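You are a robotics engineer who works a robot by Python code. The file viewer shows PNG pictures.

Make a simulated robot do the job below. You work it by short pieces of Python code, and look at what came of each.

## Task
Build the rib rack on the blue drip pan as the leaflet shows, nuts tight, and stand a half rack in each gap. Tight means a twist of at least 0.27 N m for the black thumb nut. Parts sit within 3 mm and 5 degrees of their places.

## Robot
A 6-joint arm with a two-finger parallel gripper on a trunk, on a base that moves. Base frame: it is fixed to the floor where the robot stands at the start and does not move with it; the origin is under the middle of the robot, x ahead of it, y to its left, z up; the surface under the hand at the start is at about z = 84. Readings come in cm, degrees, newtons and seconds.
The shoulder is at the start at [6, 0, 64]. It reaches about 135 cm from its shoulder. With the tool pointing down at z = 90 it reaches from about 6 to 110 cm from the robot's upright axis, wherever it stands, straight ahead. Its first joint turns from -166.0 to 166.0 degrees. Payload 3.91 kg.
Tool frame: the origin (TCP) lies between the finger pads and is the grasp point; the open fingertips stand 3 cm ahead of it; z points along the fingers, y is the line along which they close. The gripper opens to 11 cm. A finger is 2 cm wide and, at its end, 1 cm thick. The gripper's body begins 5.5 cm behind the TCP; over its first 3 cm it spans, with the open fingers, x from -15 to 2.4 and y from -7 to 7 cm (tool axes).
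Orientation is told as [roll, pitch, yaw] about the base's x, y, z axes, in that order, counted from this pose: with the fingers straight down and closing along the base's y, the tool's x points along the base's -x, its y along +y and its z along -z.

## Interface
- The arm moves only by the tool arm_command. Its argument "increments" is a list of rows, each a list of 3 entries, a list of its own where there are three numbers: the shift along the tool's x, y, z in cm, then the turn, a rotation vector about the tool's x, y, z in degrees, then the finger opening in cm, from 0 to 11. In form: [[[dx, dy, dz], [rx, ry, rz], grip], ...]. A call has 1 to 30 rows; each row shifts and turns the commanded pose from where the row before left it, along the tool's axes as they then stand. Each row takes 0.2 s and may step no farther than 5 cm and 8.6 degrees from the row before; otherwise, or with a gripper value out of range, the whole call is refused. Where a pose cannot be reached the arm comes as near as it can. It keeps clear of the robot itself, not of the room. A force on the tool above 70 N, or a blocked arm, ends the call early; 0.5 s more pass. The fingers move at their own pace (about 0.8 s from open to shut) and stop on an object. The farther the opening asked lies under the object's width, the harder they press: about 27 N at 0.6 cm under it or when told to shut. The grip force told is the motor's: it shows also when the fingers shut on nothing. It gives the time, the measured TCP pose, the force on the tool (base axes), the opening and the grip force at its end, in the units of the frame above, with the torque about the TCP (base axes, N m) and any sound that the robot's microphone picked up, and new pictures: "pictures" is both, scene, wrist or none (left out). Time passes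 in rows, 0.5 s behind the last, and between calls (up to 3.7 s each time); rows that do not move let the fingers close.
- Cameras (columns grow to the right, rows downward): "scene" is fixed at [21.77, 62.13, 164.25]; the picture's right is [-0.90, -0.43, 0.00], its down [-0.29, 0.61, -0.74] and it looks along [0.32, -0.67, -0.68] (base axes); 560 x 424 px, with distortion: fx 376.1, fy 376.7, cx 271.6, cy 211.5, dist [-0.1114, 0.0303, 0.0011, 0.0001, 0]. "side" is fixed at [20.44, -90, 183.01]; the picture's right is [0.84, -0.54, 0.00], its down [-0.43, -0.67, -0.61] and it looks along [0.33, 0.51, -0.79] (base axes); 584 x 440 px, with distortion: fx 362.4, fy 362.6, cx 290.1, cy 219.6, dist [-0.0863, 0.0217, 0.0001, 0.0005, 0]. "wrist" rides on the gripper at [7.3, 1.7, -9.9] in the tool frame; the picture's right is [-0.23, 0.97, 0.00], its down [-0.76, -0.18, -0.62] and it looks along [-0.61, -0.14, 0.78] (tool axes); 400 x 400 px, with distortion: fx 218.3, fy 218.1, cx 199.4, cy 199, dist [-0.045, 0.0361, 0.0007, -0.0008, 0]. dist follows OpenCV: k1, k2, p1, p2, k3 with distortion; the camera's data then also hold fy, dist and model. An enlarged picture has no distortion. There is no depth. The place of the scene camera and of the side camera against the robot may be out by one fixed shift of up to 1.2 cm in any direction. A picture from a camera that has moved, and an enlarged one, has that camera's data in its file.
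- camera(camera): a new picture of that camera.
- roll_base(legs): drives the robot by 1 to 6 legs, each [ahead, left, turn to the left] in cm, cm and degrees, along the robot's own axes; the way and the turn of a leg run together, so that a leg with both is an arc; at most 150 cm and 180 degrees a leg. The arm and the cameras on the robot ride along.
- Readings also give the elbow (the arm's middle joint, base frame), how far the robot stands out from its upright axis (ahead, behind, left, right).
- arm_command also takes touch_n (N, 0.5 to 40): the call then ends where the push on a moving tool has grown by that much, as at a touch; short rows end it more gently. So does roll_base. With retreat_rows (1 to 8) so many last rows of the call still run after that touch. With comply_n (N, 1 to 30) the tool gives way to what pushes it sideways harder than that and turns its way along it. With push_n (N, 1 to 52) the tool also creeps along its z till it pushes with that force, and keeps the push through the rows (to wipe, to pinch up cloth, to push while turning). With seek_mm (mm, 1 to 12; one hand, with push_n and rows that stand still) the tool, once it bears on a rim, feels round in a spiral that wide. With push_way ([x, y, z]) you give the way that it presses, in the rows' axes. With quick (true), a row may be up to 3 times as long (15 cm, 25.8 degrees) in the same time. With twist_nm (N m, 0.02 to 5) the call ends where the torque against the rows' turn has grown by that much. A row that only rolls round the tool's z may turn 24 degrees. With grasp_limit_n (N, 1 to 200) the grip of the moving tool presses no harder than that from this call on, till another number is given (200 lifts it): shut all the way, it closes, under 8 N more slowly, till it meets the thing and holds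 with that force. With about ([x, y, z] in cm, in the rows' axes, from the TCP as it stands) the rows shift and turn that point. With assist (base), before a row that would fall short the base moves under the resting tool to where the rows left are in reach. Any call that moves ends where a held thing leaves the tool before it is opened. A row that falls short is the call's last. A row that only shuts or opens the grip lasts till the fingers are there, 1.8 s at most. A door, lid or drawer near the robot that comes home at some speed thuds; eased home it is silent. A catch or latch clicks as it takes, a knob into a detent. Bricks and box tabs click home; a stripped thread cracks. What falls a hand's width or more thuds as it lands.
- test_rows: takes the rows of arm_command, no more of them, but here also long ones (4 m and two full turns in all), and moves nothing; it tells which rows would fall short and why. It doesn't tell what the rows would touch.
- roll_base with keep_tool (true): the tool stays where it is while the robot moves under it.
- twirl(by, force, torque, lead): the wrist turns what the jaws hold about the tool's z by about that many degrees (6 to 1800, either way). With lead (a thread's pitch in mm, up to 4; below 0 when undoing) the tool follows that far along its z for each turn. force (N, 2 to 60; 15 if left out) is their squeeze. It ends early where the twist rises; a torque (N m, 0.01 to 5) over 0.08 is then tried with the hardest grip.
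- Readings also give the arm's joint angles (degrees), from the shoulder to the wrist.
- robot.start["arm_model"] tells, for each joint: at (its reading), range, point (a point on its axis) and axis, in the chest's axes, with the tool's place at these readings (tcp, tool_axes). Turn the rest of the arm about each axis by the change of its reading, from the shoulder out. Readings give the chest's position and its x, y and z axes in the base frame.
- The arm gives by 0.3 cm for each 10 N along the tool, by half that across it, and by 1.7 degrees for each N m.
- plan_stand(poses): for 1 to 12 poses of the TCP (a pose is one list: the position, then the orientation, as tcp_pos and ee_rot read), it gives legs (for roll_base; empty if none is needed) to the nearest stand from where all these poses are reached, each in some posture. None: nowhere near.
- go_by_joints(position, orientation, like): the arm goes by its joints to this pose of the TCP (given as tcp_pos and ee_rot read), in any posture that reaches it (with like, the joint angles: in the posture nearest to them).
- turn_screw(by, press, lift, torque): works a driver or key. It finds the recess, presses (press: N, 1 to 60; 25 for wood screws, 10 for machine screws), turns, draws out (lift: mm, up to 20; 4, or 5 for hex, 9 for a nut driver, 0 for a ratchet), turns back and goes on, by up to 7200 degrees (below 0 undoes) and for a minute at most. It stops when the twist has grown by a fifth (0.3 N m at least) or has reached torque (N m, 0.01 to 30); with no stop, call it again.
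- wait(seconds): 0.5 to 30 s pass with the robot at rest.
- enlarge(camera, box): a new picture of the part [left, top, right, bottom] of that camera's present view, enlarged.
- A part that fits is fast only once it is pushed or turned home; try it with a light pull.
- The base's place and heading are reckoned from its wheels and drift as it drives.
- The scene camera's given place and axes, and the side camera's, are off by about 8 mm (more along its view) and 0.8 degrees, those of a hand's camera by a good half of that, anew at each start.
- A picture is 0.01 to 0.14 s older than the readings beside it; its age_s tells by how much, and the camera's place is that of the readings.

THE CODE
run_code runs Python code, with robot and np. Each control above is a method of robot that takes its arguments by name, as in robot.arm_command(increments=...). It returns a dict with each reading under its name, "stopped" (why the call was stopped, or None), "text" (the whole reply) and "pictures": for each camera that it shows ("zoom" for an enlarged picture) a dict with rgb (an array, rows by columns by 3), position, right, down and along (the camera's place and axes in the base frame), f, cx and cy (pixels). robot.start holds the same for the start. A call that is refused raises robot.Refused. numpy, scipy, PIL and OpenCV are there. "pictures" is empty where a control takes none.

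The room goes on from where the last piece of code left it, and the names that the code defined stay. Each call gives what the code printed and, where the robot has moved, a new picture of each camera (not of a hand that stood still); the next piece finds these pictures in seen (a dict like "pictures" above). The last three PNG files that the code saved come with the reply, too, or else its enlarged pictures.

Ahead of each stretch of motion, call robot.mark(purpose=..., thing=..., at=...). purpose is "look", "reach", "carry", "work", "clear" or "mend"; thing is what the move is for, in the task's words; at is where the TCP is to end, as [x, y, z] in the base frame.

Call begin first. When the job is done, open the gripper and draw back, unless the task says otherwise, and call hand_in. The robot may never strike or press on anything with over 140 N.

Request:
begin()

```text
The code runs in /workdir/runs/start0.
time: 0.0
tcp_pos: [30.0, -37.56, 108.22]
ee_rot: [0.0, 0.1, 0.1]
wrist_force: [1.0, -0.1, 0.4]
torque: [-0.04, 0.01, -0.02]
finger_gap: 10.99
grasp_force: 0.1
joint angles: [57.6, -14.3, 0.0, 102.5, 0.0, 91.8, -57.6]
elbow: [0.82, 8.49, 122.63]
robot x, y, heading: [0.1, 0.02, 0.0]
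stands out: [45.2, 30.5, 30.5, 44.6]
chest position: [6.02, 0.01, 64.0]
chest axes: [[1.0, 0.0, -0.0014], [0.0, 1.0, 0.0007], [0.0014, -0.0007, 1.0]]
at 0 s; pictures: scene, wrist, side
```

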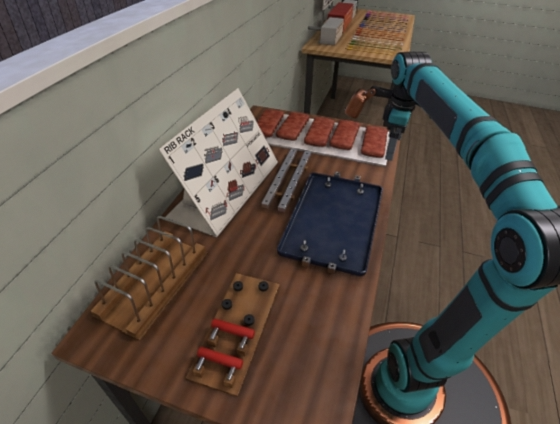

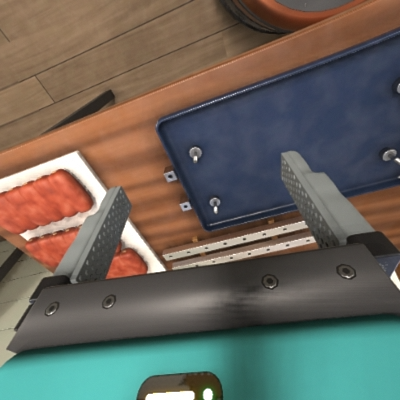

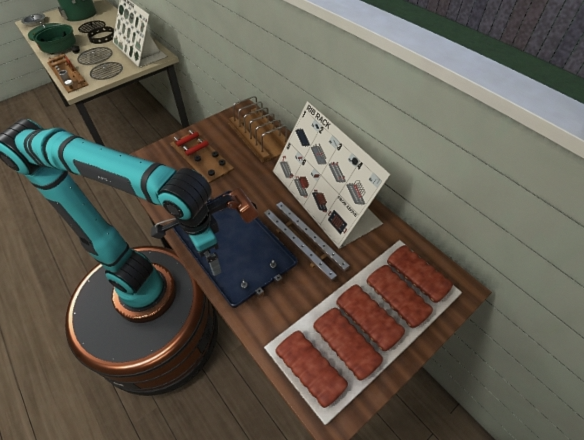

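```python
from PIL import Image
import cv2, json
print(robot.start.keys())
print(robot.start['arm_model'])
def save(p,name,scale=1):
    im=Image.fromarray(np.asarray(p['rgb']).astype(np.uint8))
    if scale!=1: im=im.resize((int(im.width*scale),int(im.height*scale)),Image.LANCZOS)
    im.save(name)
r=robot.enlarge(camera='side',box=[270,95,400,255]); save(r['pictures']['zoom'],'a.png')
print({k:(v if k!='rgb' else v.shape) for k,v in r['pictures']['zoom'].items()})
r=robot.enlarge(camera='scene',box=[150,80,290,240]); save(r['pictures']['zoom'],'b.png')
print({k:(v if k!='rgb' else v.shape) for k,v in r['pictures']['zoom'].items()})
for c in robot.start['pictures']: print(c,{k:(v if k!='rgb' else v.shape) for k,v in robot.start['pictures'][c].items()})
```

```text
dict_keys(['stopped', 'text', 'time', 'tcp_pos', 'ee_rot', 'wrist_force', 'torque', 'finger_gap', 'grasp_force', 'joint angles', 'elbow', 'robot x, y, heading', 'stands out', 'chest position', 'chest axes', 'pictures', 'arm_model'])
{'at': [57.64, -14.26, 0.0, 102.49, 0.02, 91.76, -57.64], 'range': [[-164.0, 164.0], [-84.0, 118.0], [0.0, 0.0], [2.0, 147.0], [-164.0, 164.0], [-115.0, 115.0], [-172.0, 172.0]], 'point': [[-0.07, 0.04, -14.94], [-0.09, 0.05, 0.06], [-2.46, 3.76, 17.29], [-5.59, 8.64, 58.64], [3.69, -6.02, 63.83], [23.6, -37.44, 65.03], [23.61, -37.44, 58.03]], 'axis': [[0.0014, -0.0007, -1.0], [0.8447, 0.5352, 0.0008], [0.0, 0.0, 0.0], [0.8447, 0.5352, 0.0008], [0.5349, -0.8443, 0.0323], [0.8447, 0.5353, 0.0011], [0.0018, -0.0008, -1.0]], 'slides': [False, False, False, False, False, False, False], 'tcp': [23.64, -37.45, 44.53], 'tool_axes': [[-1.0, 0.0001, -0.0018], [0.0001, 1.0, -0.0008], [0.0018, -0.0008, -1.0]]}
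{'position': array([ 20.44, -90.  , 183.01]), 'right': array([ 0.8413, -0.5406,  0.    ]), 'down': array([-0.4296, -0.6684, -0.6072]), 'along': array([ 0.3283,  0.5108, -0.7946]), 'f': 988.1, 'cx': 167.2, 'cy': 345.4, 'age_s': 0.131, 'rgb': (443, 584, 3)}
{'position': array([ 21.77,  62.13, 164.25]), 'right': array([-0.9026, -0.4306,  0.    ]), 'down': array([-0.2906,  0.6092, -0.7378]), 'along': array([ 0.3177, -0.6659, -0.675 ]), 'f': 965.8, 'cx': 416.2, 'cy': 346.1, 'age_s': 0.124, 'rgb': (420, 560, 3)}
scene {'position': array([ 21.77,  62.13, 164.25]), 'right': array([-0.9026, -0.4306,  0.    ]), 'down': array([-0.2906,  0.6092, -0.7378]), 'along': array([ 0.3177, -0.6659, -0.675 ]), 'f': 376.1, 'cx': 271.6, 'cy': 211.5, 'fy': 376.7, 'dist': array([-1.114e-01,  3.030e-02,  1.100e-03,  1.000e-04,  0.000e+00]), 'model': 'radial', 'age_s': 0.124, 'rgb': (424, 560, 3)}
wrist {'position': array([ 22.58, -35.87, 118.32]), 'right': array([2.268e-01, 9.739e-01, 5.000e-04]), 'down': array([ 0.7631, -0.1781,  0.6212]), 'along': array([ 0.6051, -0.1405, -0.7837]), 'f': 218.3, 'cx': 199.4, 'cy': 199.0, 'fy': 218.1, 'dist': array([-0.045 ,  0.0361,  0.0007, -0.0008,  0.    ]), 'model': 'radial', 'age_s': 0.118, 'rgb': (400, 400, 3)}
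side {'position': array([ 20.44, -90.  , 183.01]), 'right': array([ 0.8413, -0.5406,  0.    ]), 'down': array([-0.4296, -0.6684, -0.6072]), 'along': array([ 0.3283,  0.5108, -0.7946]), 'f': 362.4, 'cx': 290.1, 'cy': 219.6, 'fy': 362.6, 'dist': array([-0.0863,  0.0217,  0.0001,  0.0005,  0.    ]), 'model': 'radial', 'age_s': 0.131, 'rgb': (440, 584, 3)}
at 0 s; pictures: a.png, b.png
```

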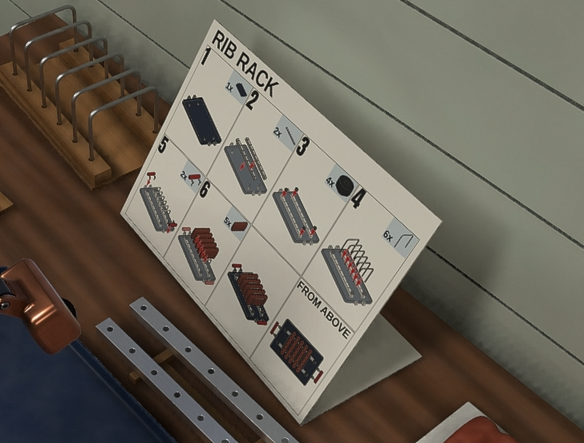

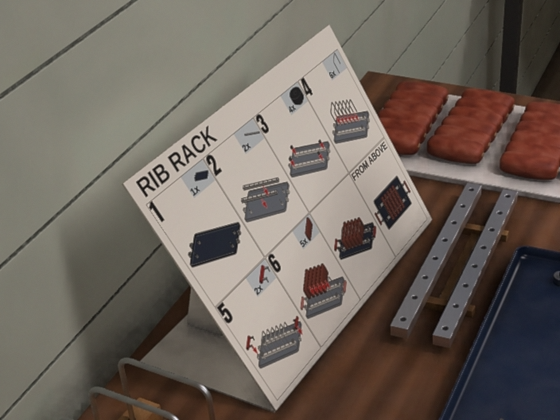

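```python
def Z(cam,box):
    return robot.enlarge(camera=cam,box=[float(b) for b in box])['pictures']['zoom']
def Zc(cam,cx,cy,k=6):
    W,H={'side':(584,440),'scene':(560,424),'wrist':(400,400)}[cam]
    w,h=W/k,H/k
    x0=min(max(cx-w/2,0),W-w); y0=min(max(cy-h/2,0),H-h)
    return Z(cam,[round(x0),round(y0),round(x0+w),round(y0+h)])
def proj(p,P):
    P=np.asarray(P,float); d=P-p['position']
    z=d@p['along']; x=(d@p['right'])/z; y=(d@p['down'])/z
    if 'dist' in p:
        k1,k2,p1,p2,k3=p['dist']; r2=x*x+y*y; s=1+k1*r2+k2*r2*r2+k3*r2**3
        x,y=x*s+2*p1*x*y+p2*(r2+2*x*x), y*s+p1*(r2+2*y*y)+2*p2*x*y
    return np.stack([p['f']*x+p['cx'],p.get('fy',p['f'])*y+p['cy']],-1)
def ray(p,uv):
    uv=np.asarray(uv,float)
    x=(uv[...,0]-p['cx'])/p['f']; y=(uv[...,1]-p['cy'])/p.get('fy',p['f'])
    if 'dist' in p:
        k1,k2,p1,p2,k3=p['dist']; x0,y0=x,y
        for i in range(20):
            r2=x*x+y*y; s=1+k1*r2+k2*r2*r2+k3*r2**3
            x=(x0-2*p1*x*y-p2*(r2+2*x*x))/s; y=(y0-p1*(r2+2*y*y)-2*p2*x*y)/s
    d=x[...,None]*p['right']+y[...,None]*p['down']+p['along']
    return d/np.linalg.norm(d,axis=-1,keepdims=True)
def onz(p,uv,z):
    d=ray(p,uv); t=(z-p['position'][2])/d[...,2]
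    return p['position']+t[...,None]*d
def tri(obs):
    A=np.zeros((3,3));b=np.zeros(3)
    for p,uv in obs:
        d=ray(p,uv);M=np.eye(3)-np.outer(d,d);A+=M;b+=M@p['position']
    X=np.linalg.solve(A,b)
    return X,[float(np.linalg.norm(np.cross(X-p['position'],ray(p,uv)))) for p,uv in obs]
np.set_printoptions(precision=2,suppress=True,linewidth=150)
def mosaic(cam,box,k=6):
    W,H={'side':(584,440),'scene':(560,424),'wrist':(400,400)}[cam]
    w,h=W/k,H/k
    nx=int(np.ceil((box[2]-box[0])/(w*.75)));ny=int(np.ceil((box[3]-box[1])/(h*.75)))
    tiles=[]
    for i in range(nx):
        for j in range(ny):
            tiles.append(Zc(cam,box[0]+(i+.5)*(box[2]-box[0])/nx,box[1]+(j+.5)*(box[3]-box[1])/ny,k))
    return tiles
def render(tiles,P):
    acc=np.zeros(P.shape[:2]+(3,));ws=np.zeros(P.shape[:2])
    for t in tiles:
        uv=proj(t,P).astype(np.float32);h,w=t['rgb'].shape[:2]
        wt=np.clip(np.minimum(np.minimum(uv[...,0]-1,w-2-uv[...,0]),np.minimum(uv[...,1]-1,h-2-uv[...,1])),0,30)
        if wt.max()==0: continue
        im=cv2.remap(np.asarray(t['rgb']).astype(np.float32),uv[...,0],uv[...,1],cv2.INTER_CUBIC)
        acc+=im*wt[...,None];ws+=wt
    return np.clip(acc/np.maximum(ws,1e-6)[...,None],0,255).astype(np.uint8)
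ls=Z('side',[270,95,400,255]); lc=Z('scene',[150,80,290,240])
cs=[(215,20),(442,221),(302,423),(120,213)];cc=[(123,183),(330,26),(432,222),(275,409)]
LC=[]
for a,b in zip(cs,cc):
    X,e=tri([(ls,a),(lc,b)]);print(X,e);LC.append(X)
Ts=mosaic('side',[265,90,400,255]);Tc=mosaic('scene',[150,80,290,240])
def quad(tiles,ref,corn,W=1400,H=1000):
    Hm=cv2.getPerspectiveTransform(np.float32([[0,0],[W,0],[W,H],[0,H]]),np.float32(corn))
    g=np.stack(np.meshgrid(np.arange(W),np.arange(H)),-1).astype(np.float32)
    uv=cv2.perspectiveTransform(g,Hm)
    P=ref['position']+ray(ref,uv)*100
    return render(tiles,P)
Image.fromarray(quad(Ts,ls,cs)).save('a.png');Image.fromarray(quad(Tc,lc,cc)).save('b.png')
```

```text
[ 85.04  -1.47 108.91] [0.7575506600920379, 0.757550660092025]
[ 84.64 -43.9  108.92] [0.4646450318941676, 0.464645031894176]
[ 69.63 -43.94  82.24] [0.2006652205024751, 0.20066522050245597]
[69.83 -1.42 82.44] [0.5835157567462544, 0.5835157567462382]
at 0 s; pictures: a.png, b.png
```

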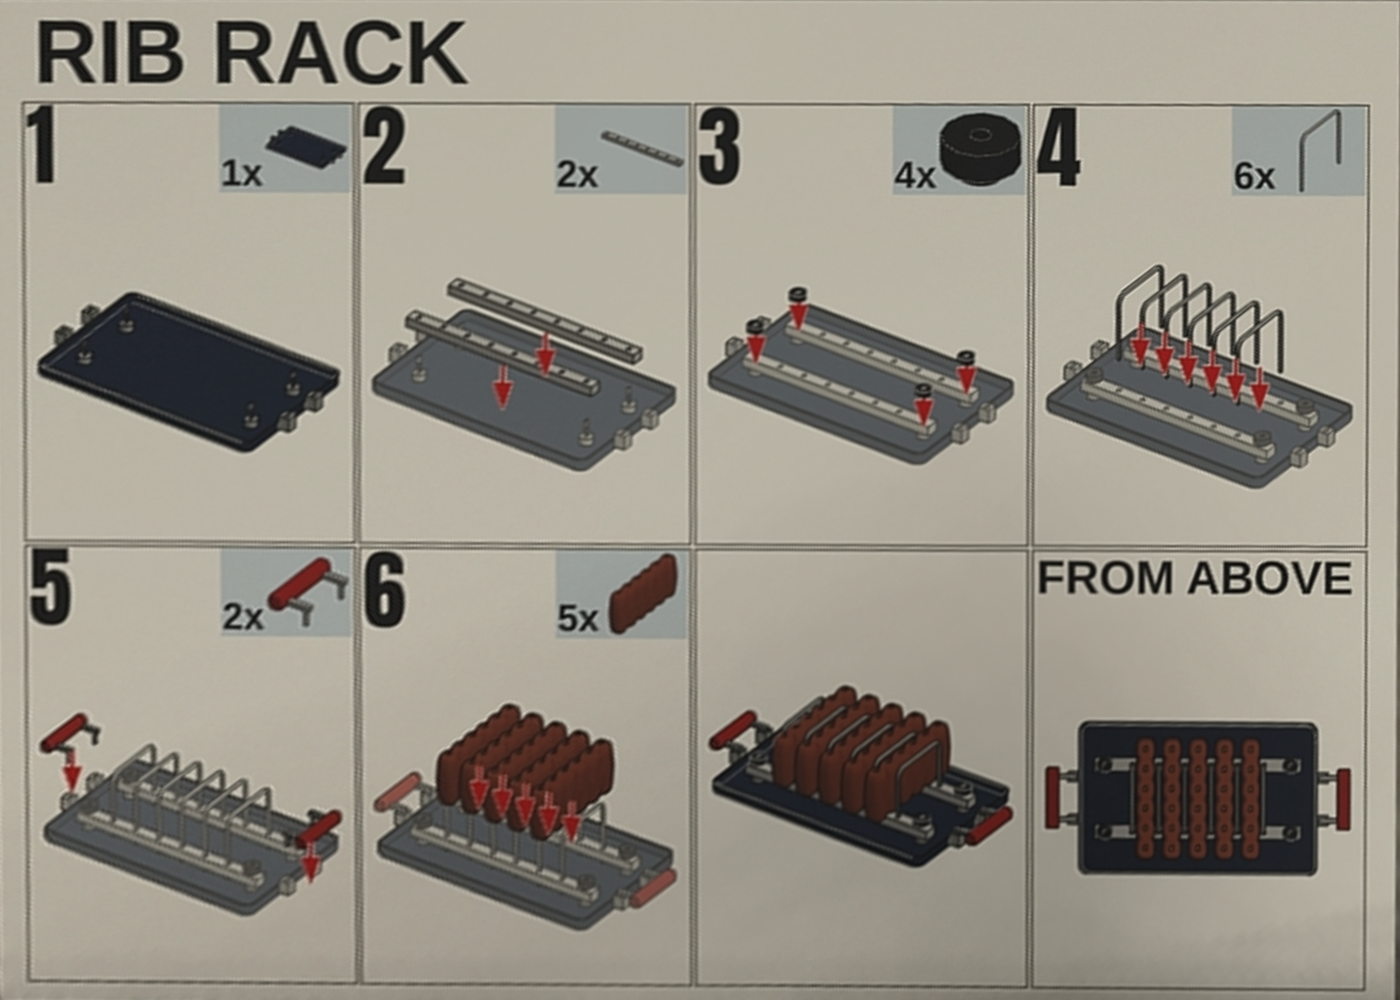

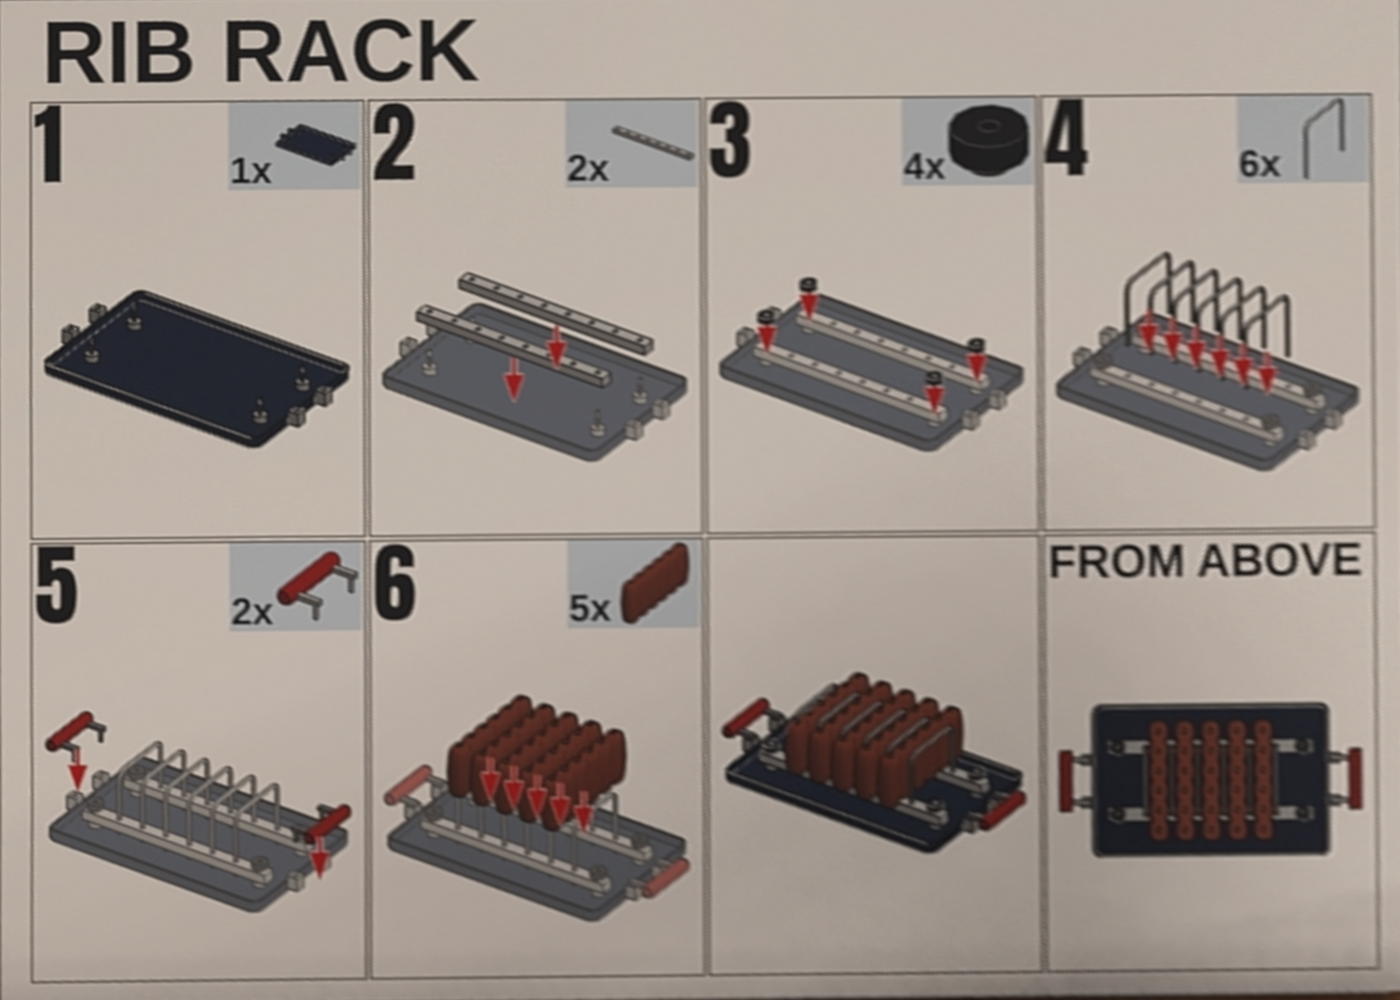

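```python
TS0=mosaic('side',[140,85,500,430]);TC0=mosaic('scene',[50,90,410,424])
def ortho(tiles,x0,x1,y0,y1,z,s=10,grid=5):
    # picture: up=+x, left=+y
    xs=x1-np.arange(int((x1-x0)*s))/s; ys=y1-np.arange(int((y1-y0)*s))/s
    Y,X=np.meshgrid(ys,xs)
    im=render(tiles,np.stack([X,Y,np.full_like(X,z)],-1)).copy()
    if grid:
        for x in np.arange(np.ceil(x0/grid)*grid,x1,grid):
            r=int(round((x1-x)*s)); cv2.line(im,(0,r),(8,r),(255,255,0),1); cv2.putText(im,'%g'%x,(10,r+4),0,.4,(255,255,0),1)
        for y in np.arange(np.ceil(y0/grid)*grid,y1,grid):
            c=int(round((y1-y)*s)); cv2.line(im,(c,0),(c,8),(255,255,0),1); cv2.putText(im,'%g'%y,(c-10,20),0,.4,(255,255,0),1)
    return im
def sv(im,n): Image.fromarray(np.asarray(im).astype(np.uint8)).save(n)
sv(ortho(TS0,20,100,-90,55,83,10),'a.png');sv(ortho(TC0,20,100,-90,55,83,10),'b.png')
```

```text
at 0 s; pictures: a.png, b.png
```

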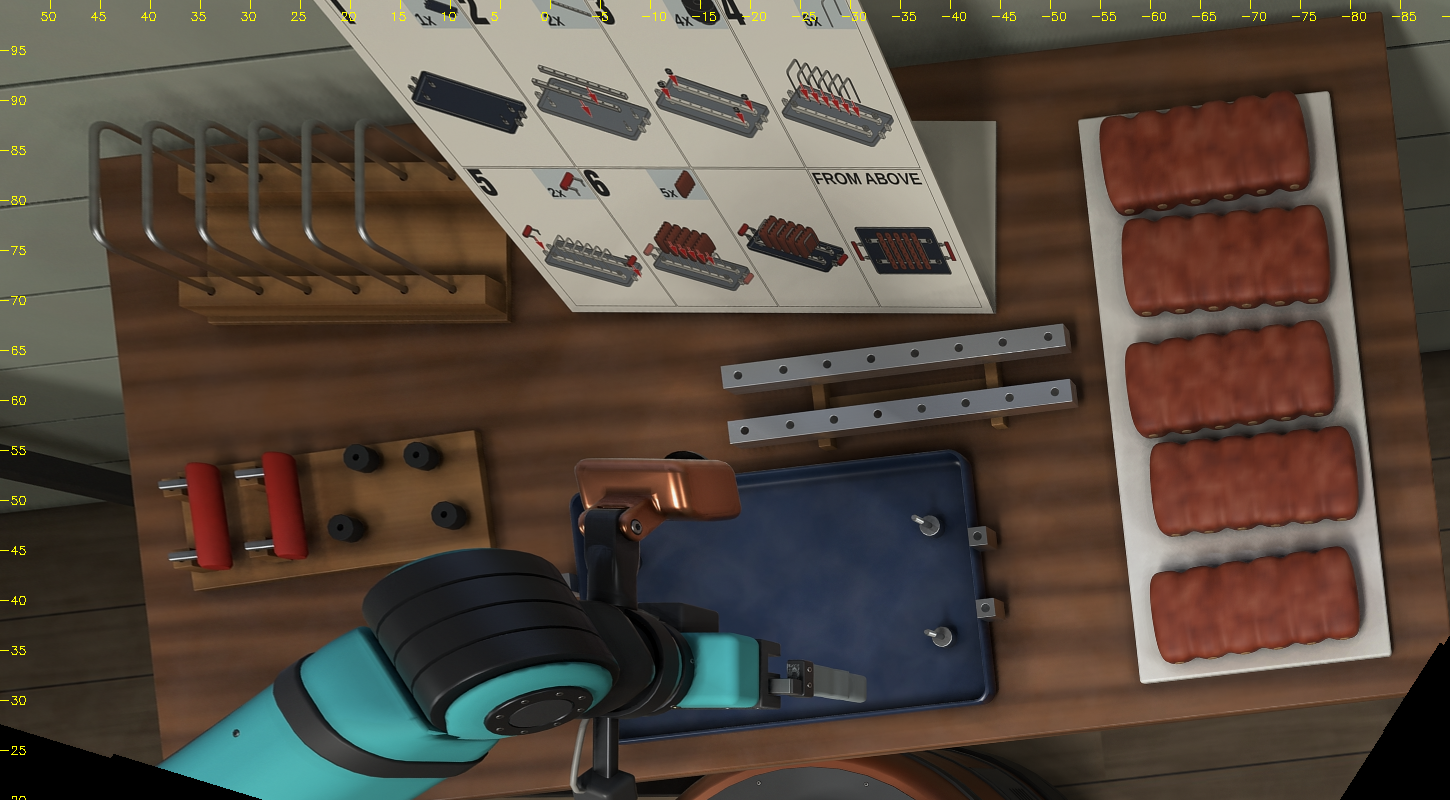

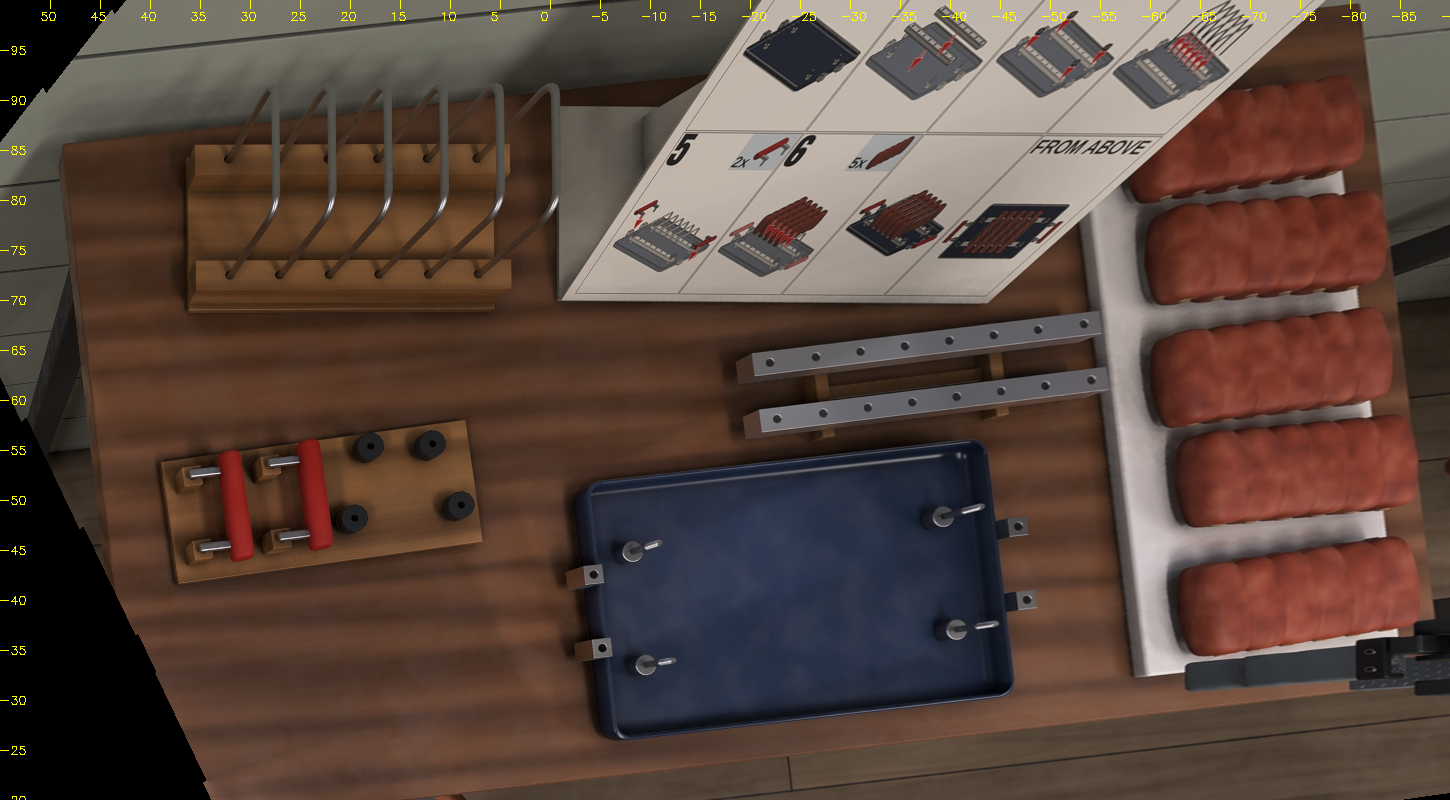

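```python
def view(tiles,center,half,n=900,aspect=1.3):
    # virtual camera at the same place looking at center; half = half-height in cm
    p=tiles[0]; a=np.array(center,float)-p['position']; D=np.linalg.norm(a); a/=D
    r=np.cross(a,[0,0,1.]); r/=np.linalg.norm(r); d=np.cross(a,r)
    Hh=n; W=int(n*aspect); f=n/2/half*D
    v=dict(position=p['position'].copy(),right=r,down=d,along=a,f=f,cx=W/2,cy=Hh/2)
    g=np.stack(np.meshgrid(np.arange(W),np.arange(Hh)),-1).astype(float)
    v['rgb']=render(tiles,v['position']+ray(v,g)*D)
    return v
v=view(TC0,[48,-28,84],18);sv(v['rgb'],'a.png')
v=view(TC0,[50,22,84],12);sv(v['rgb'],'b.png')
v=view(TS0,[50,-35,84],16);sv(v['rgb'],'c.png')
```

```text
at 0 s; pictures: a.png, b.png, c.png
```

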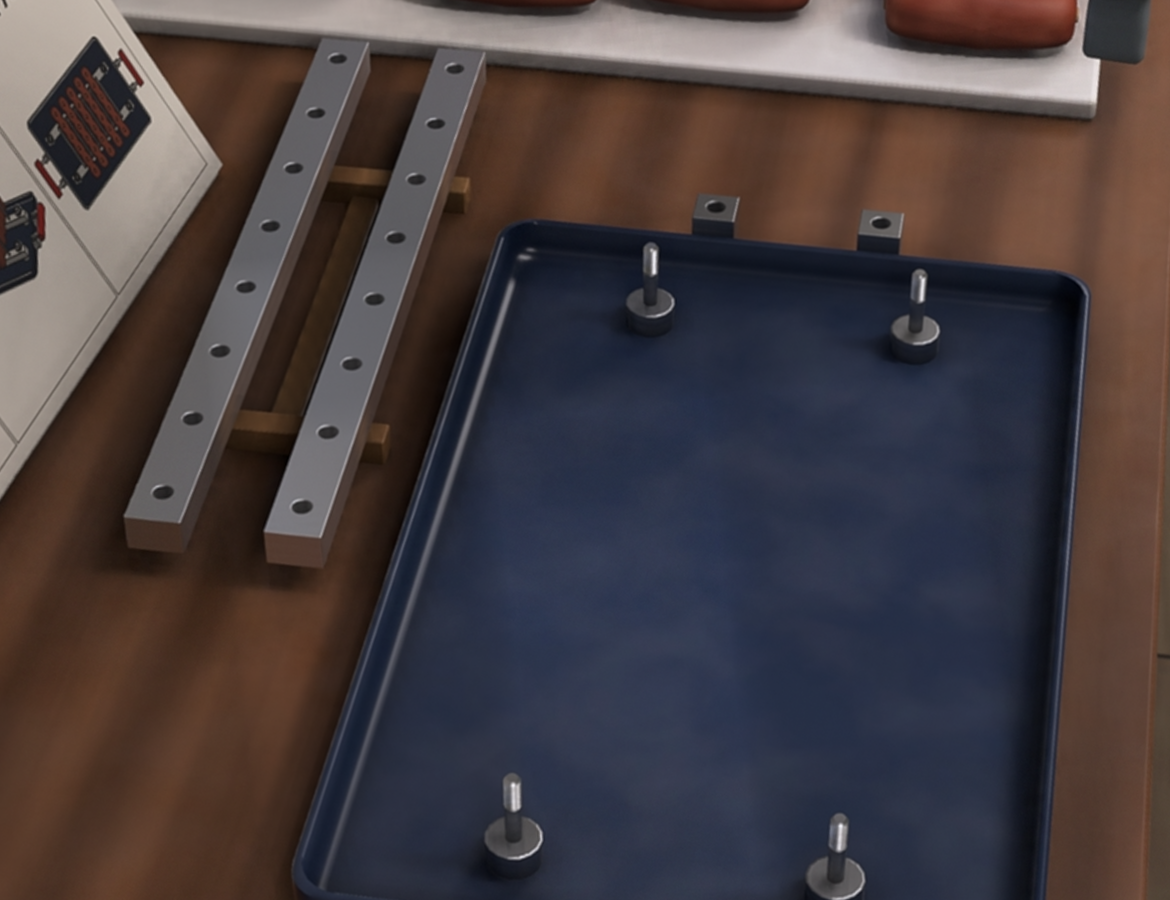

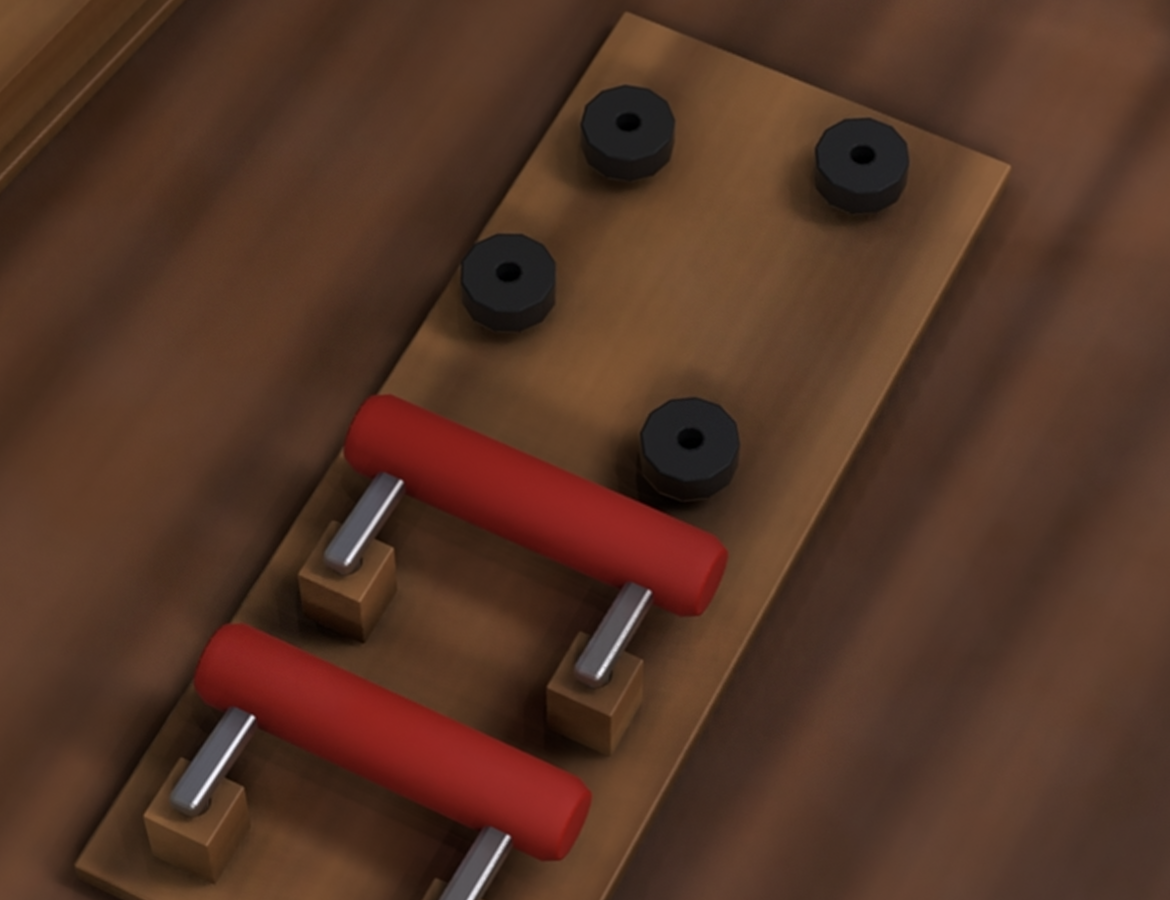

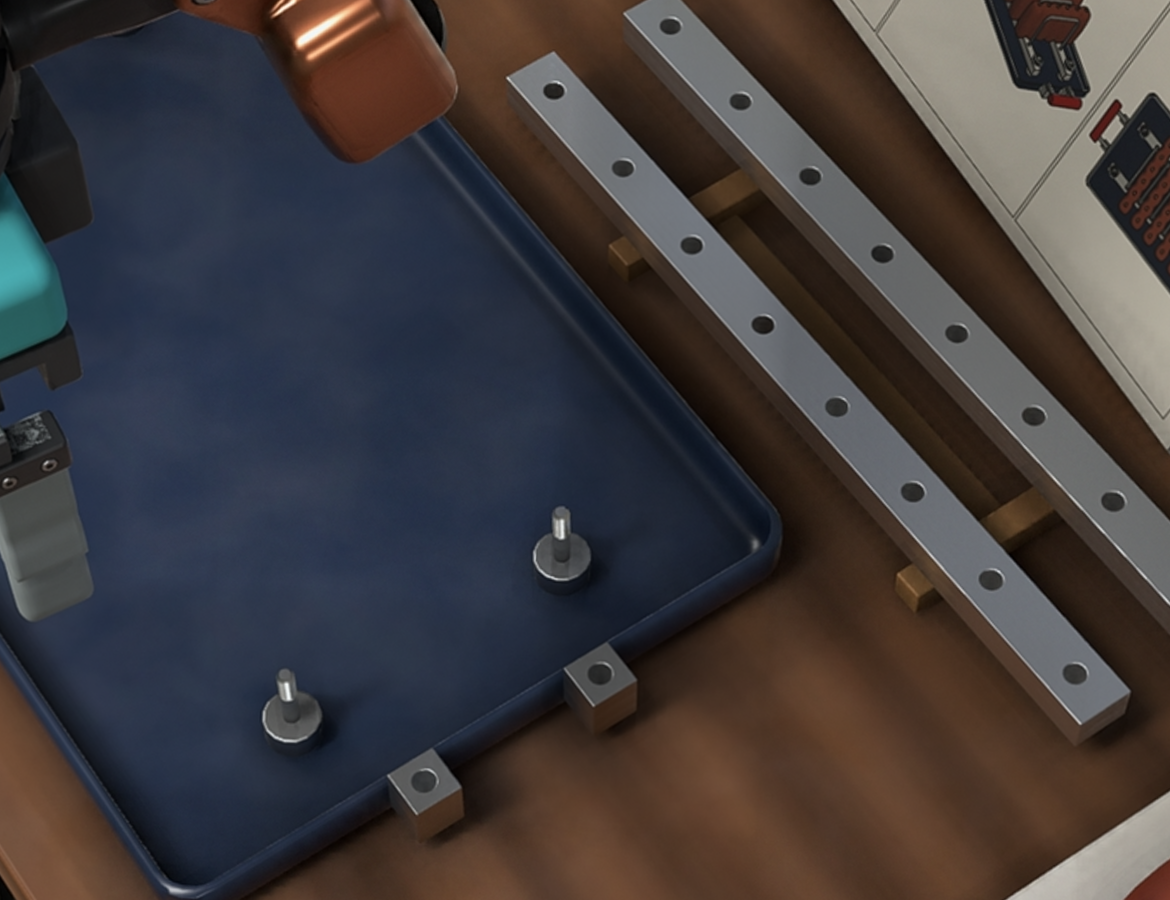

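```python
TW0=mosaic('wrist',[0,0,400,300],k=4)
print(TW0[0]['rgb'].shape,TW0[0]['f'])
sv(ortho(TW0,20,70,-70,5,84,16),'a.png')
v=view(TC0,[77,20,88],14);sv(v['rgb'],'b.png')
v=view(TS0,[55,-68,85],22);sv(v['rgb'],'c.png')
```

```text
(400, 400, 3) 864.4
at 0 s; pictures: a.png, b.png, c.png
```

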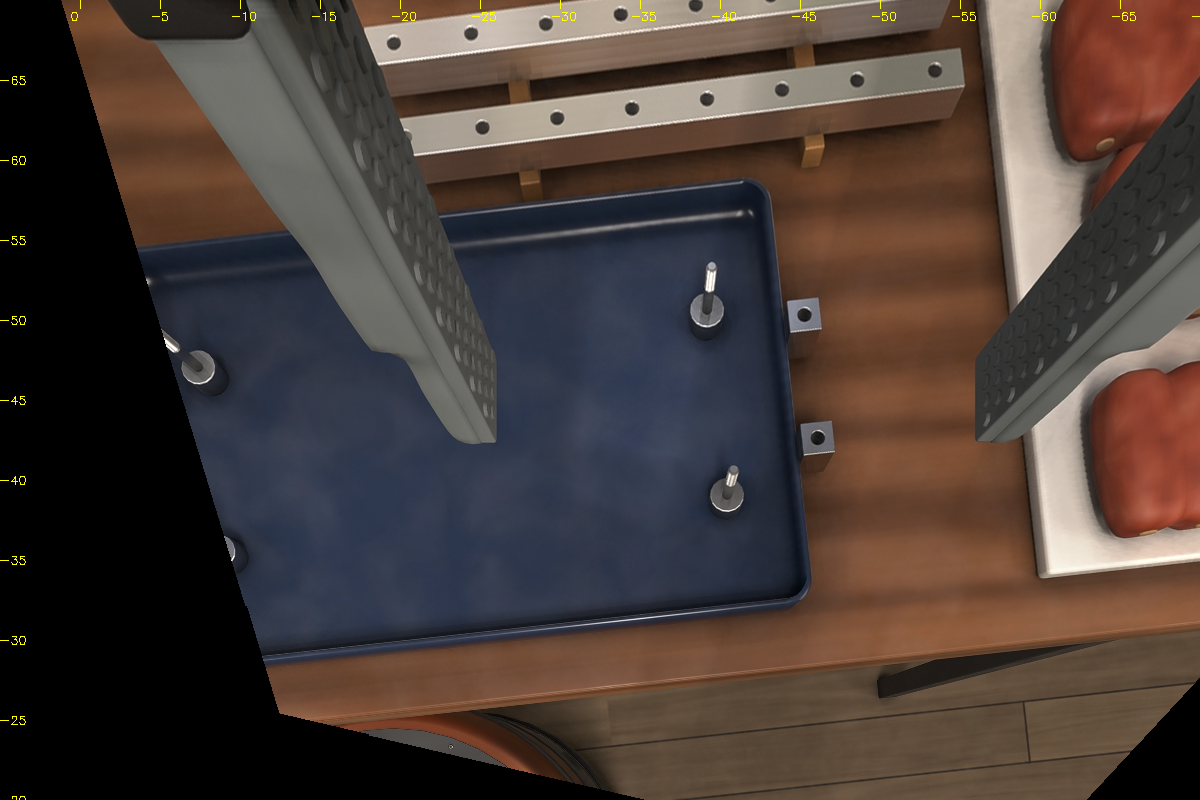

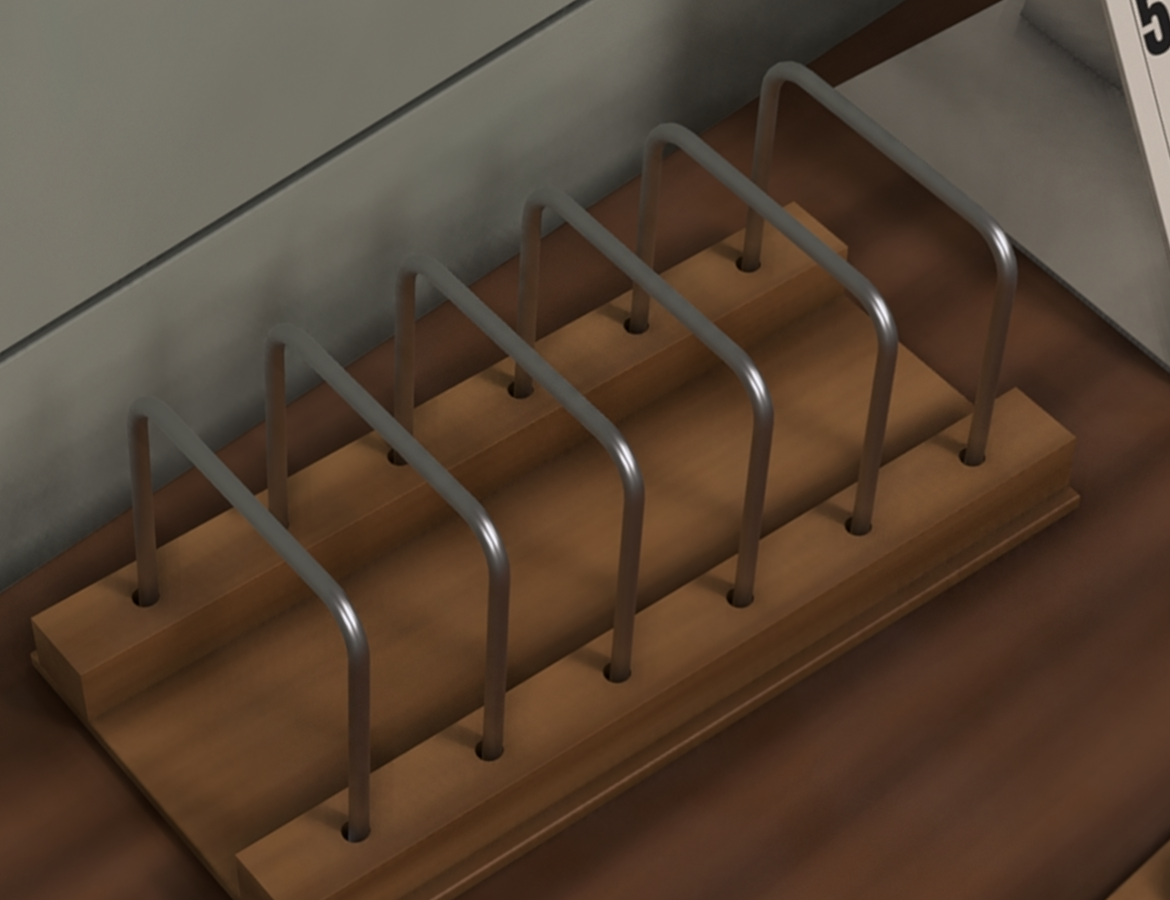

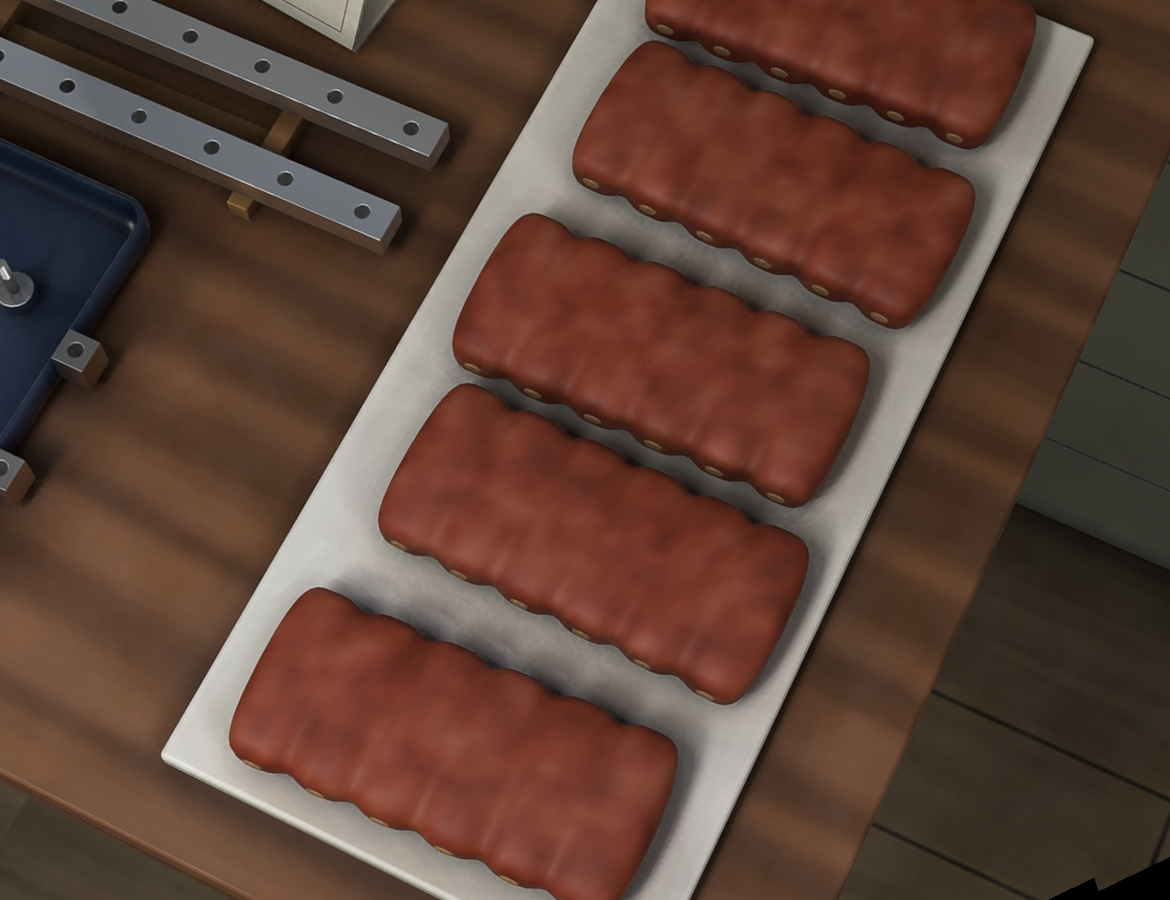

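```python
from scipy.optimize import least_squares, minimize
from scipy.spatial.transform import Rotation as Rot
from scipy import ndimage as ndi
def patch(tiles,X,half,s=40):
    n=int(half*s); t=np.arange(-n,n+1)/s
    Y,Xg=np.meshgrid(X[1]-t,X[0]-t)
    return render(tiles,np.stack([Xg,Y,np.full_like(Xg,X[2])],-1))
def fitcirc(tiles,X,r0,search=0.5,s=40,sign=1,rtol=0.12,arc=None):
    half=r0+search+0.4
    im=patch(tiles,X,half,s); g=ndi.gaussian_filter(im.astype(float).mean(-1),1.0)
    g=np.sqrt(g+5)
    gy,gx=np.gradient(g); n=(g.shape[0]-1)//2
    th=np.linspace(0,2*np.pi,64,endpoint=False) if arc is None else np.linspace(arc[0],arc[1],48)
    c,sn=np.cos(th),np.sin(th)
    def score(u,v,r):
        u=np.asarray(u,float)[...,None];v=np.asarray(v,float)[...,None]
        co=[v+r*sn,u+r*c]
        d=ndi.map_coordinates(gx,co,order=1)*c+ndi.map_coordinates(gy,co,order=1)*sn
        d=np.abs(d) if sign==0 else d*sign
        return (np.sign(d)*np.sqrt(np.abs(d))).mean(-1)
    t=np.arange(-search*s,search*s+1,1.0)+n;U,V=np.meshgrid(t,t);best=(-9,)
    for r in np.arange((r0-rtol)*s,(r0+rtol)*s+.01,1.0):
        S=score(U,V,r);i=np.unravel_index(S.argmax(),S.shape)
        if S[i]>best[0]:best=(S[i],U[i],V[i],r)
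    x0=np.array(best[1:])
    o=minimize(lambda q:-score(q[0],q[1],q[2]),x0,method='Nelder-Mead',options=dict(initial_simplex=np.vstack([x0,x0+np.eye(3)*.7]),xatol=.02))
    u,v,r=o.x
    P=np.array([X[0]-(v-n)/s,X[1]-(u-n)/s,X[2]])
    im=cv2.resize(im,None,fx=2,fy=2,interpolation=cv2.INTER_CUBIC)
    for a in th[::4]: cv2.circle(im,(int(round(2*(u+r*np.cos(a))+.5)),int(round(2*(v+r*np.sin(a))+.5))),1,(0,255,0),-1)
    return P,r/s,-o.fun,im
def sheet(ims,cols=8,size=170,labels=None):
    rows=(len(ims)+cols-1)//cols; out=np.zeros((rows*size,cols*size,3),np.uint8)
    for i,im in enumerate(ims):
        t=cv2.resize(im,(size,size),interpolation=cv2.INTER_AREA)
        if labels: cv2.putText(t,labels[i],(2,12),0,.4,(255,255,0),1)
        out[i//cols*size:(i//cols+1)*size,i%cols*size:(i%cols+1)*size]=t
    return out
def o1(u,v): return np.array([100-v/10,55-u/10,83.])
def ow(u,v): return np.array([70-v/16,5-u/16,84.])
G={}
sideA=[(745,431),(790,425),(834,420),(878,414),(922,408),(965,403),(1009,398),(1054,392)]
sideB=[(738,376),(783,370),(827,364),(871,359),(915,353),(959,348),(1003,342),(1048,337)]
scA=[(777,419),(823,413),(868,408),(912,402),(957,397),(1001,391),(1045,386),(1091,380)]
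scB=[(770,363),(816,357),(860,352),(905,346),(949,341),(994,335),(1038,330),(1084,324)]
wA=[None,(482,127),(557,118),(632,108),(707,99),(782,90),(857,80),(935,70)]
wB=[(394,43),(471,33),(546,23),(621,14),(696,5),None,None,None]
for i in range(8):
    G['A%d'%i]=dict(side=o1(*sideA[i]),scene=o1(*scA[i]));G['B%d'%i]=dict(side=o1(*sideB[i]),scene=o1(*scB[i]))
    if wA[i]:G['A%d'%i]['w0']=ow(*wA[i])
    if wB[i]:G['B%d'%i]['w0']=ow(*wB[i])
G['lugRF']=dict(side=o1(977,537),scene=o1(1018,527),w0=ow(804,315))
G['lugRN']=dict(side=o1(985,608),scene=o1(1027,600),w0=ow(818,438))
G['lugLF']=dict(scene=o1(594,574));G['lugLN']=dict(scene=o1(602,648))
G['colRF']=dict(side=o1(929,525),scene=o1(942,517),w0=ow(707,310))
G['colRN']=dict(side=o1(941,636),scene=o1(956,629),w0=ow(727,495))
G['colLF']=dict(scene=o1(632,551),w0=ow(198,368));G['colLN']=dict(scene=o1(645,665))
G['n0']=dict(side=o1(417,455),scene=o1(432,443));G['n1']=dict(side=o1(356,457),scene=o1(371,446))
G['n2']=dict(side=o1(444,514),scene=o1(461,505));G['n3']=dict(side=o1(341,527),scene=o1(355,518))
TL=dict(side=TS0,scene=TC0,w0=TW0)
OBS={};ims=[];lab=[]
for k,d in G.items():
    for c,X in d.items():
        if k[0]=='n': P,r,sc,im=fitcirc(TL[c],X,0.32,0.3,rtol=.06)
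        elif k[:3]=='col': P,r,sc,im=fitcirc(TL[c],X,1.02,0.25,sign=-1,rtol=.06)
        else: P,r,sc,im=fitcirc(TL[c],X,0.44,0.25,rtol=.06)
        t=TL[c][0];dd=P-t['position'];OBS[(k,c)]=np.array([dd@t['right'],dd@t['down']])/(dd@t['along'])
        ims.append(im);lab.append('%s %s %.2f'%(k,c,r))
sv(sheet(ims,10,140,lab),'a.png')
```

```text
at 0 s; pictures: a.png
```

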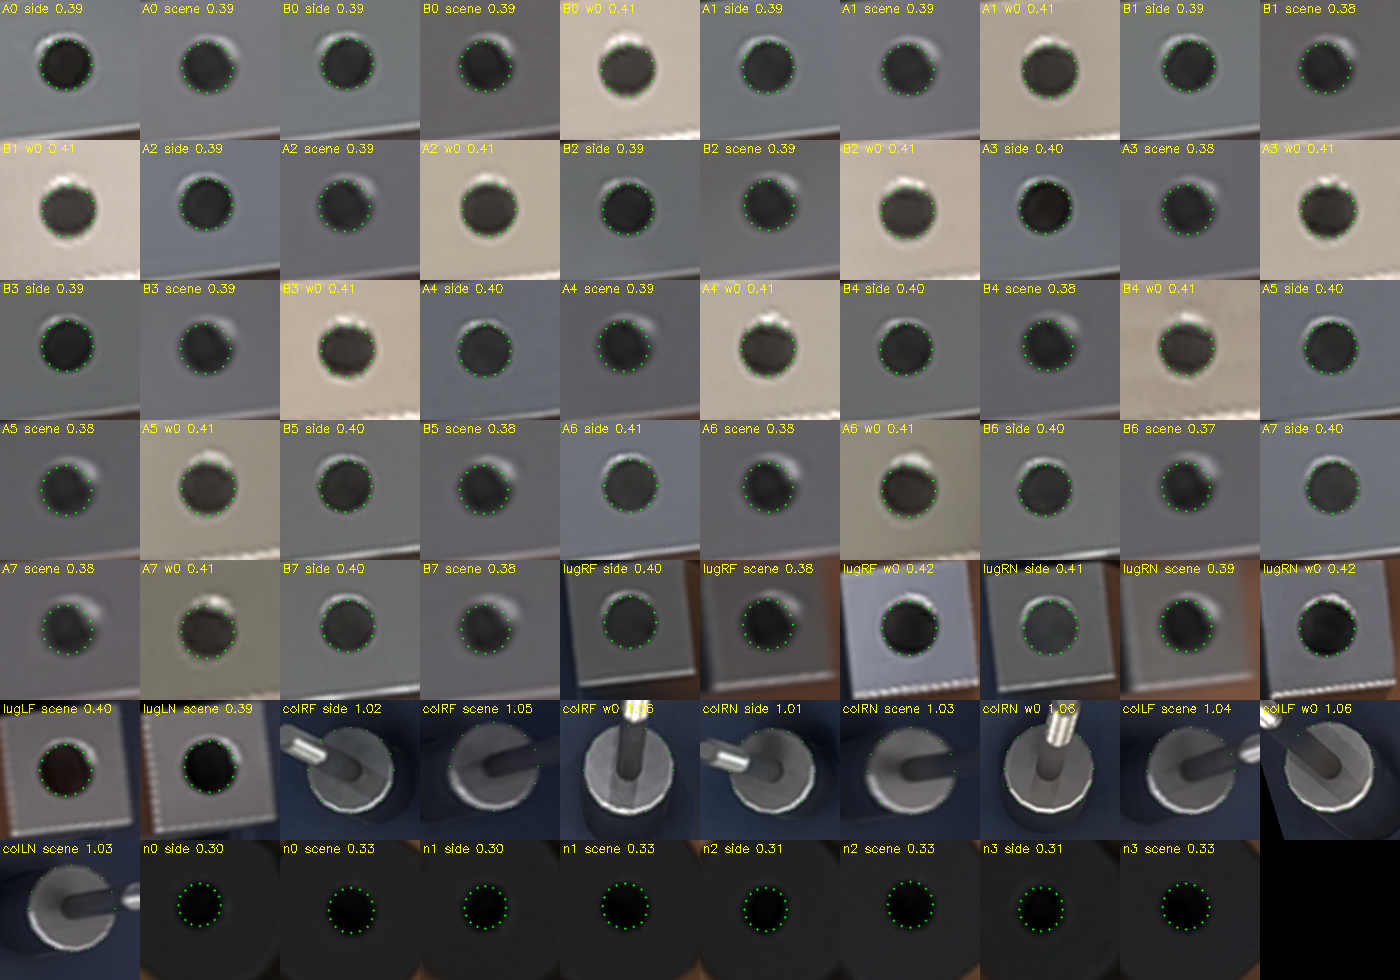

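```python
def ncoord(t,P):
    dd=np.asarray(P)-t['position'];return np.array([dd@t['right'],dd@t['down']])/(dd@t['along'])
# leaflet matches
qa=quad(Ts,ls,cs);qb=quad(Tc,lc,cc)
ga=cv2.cvtColor(qa,cv2.COLOR_RGB2GRAY).astype(np.float32);gb=cv2.cvtColor(qb,cv2.COLOR_RGB2GRAY).astype(np.float32)
Ha=cv2.getPerspectiveTransform(np.float32([[0,0],[1400,0],[1400,1000],[0,1000]]),np.float32(cs))
Hb=cv2.getPerspectiveTransform(np.float32([[0,0],[1400,0],[1400,1000],[0,1000]]),np.float32(cc))
for j,(u,v) in enumerate([(90,70),(400,70),(980,150),(1290,150),(1290,580),(1290,800),(110,770),(450,840),(800,380),(130,350),(860,780),(1200,390)]):
    T=ga[v-45:v+45,u-60:u+60];S=gb[max(v-70,0):v+70,u-85:u+85]
    M=cv2.matchTemplate(S,T,cv2.TM_CCOEFF_NORMED);i=np.unravel_index(M.argmax(),M.shape)
    sub=lambda a,b,c:(a-c)/(2*(a-2*b+c))
    dv=i[0]+sub(M[i[0]-1,i[1]],M[i],M[i[0]+1,i[1]]);du=i[1]+sub(M[i[0],i[1]-1],M[i],M[i[0],i[1]+1])
    ub=u-85+du+60;vb=max(v-70,0)+dv+45
    a=cv2.perspectiveTransform(np.float32([[[u,v]]]),Ha)[0,0];b=cv2.perspectiveTransform(np.float32([[[ub,vb]]]),Hb)[0,0]
    OBS[('L%d'%j,'side')]=ncoord(ls,ls['position']+ray(ls,a));OBS[('L%d'%j,'scene')]=ncoord(lc,lc['position']+ray(lc,b))
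C={'hsA':dict(side=o1(179,281),scene=o1(197,260)),'hsB':dict(side=o1(179,305),scene=o1(195,290)),'hsC':dict(side=o1(487,275),scene=o1(511,260)),'hsD':dict(side=o1(487,304),scene=o1(511,289)),
'hsE':dict(side=o1(178,166),scene=o1(195,144)),
'nbA':dict(side=o1(475,431),scene=o1(465,421)),'nbB':dict(side=o1(193,588),scene=o1(177,582)),
'rbA':dict(side=o1(1141,682),scene=o1(1139,675),w0=ow(1042,575)),'tbA':dict(side=o1(1382,11),scene=o1(1360,4)),'tbB':dict(side=o1(100,159),scene=o1(63,145))}
ims=[];lab=[]
for k,d in C.items():
    for c,X in d.items():
        im=patch(TL[c],X,1.0,100).copy();im=np.clip(im*1.5,0,255).astype(np.uint8)
        for q in range(0,201,20):
            cv2.circle(im,(q,100),1,(0,255,0),-1);cv2.circle(im,(100,q),1,(0,255,0),-1)
        ims.append(im);lab.append(k+' '+c)
sv(sheet(ims,7,201,lab),'a.png')
```

```text
at 0 s; pictures: a.png
```

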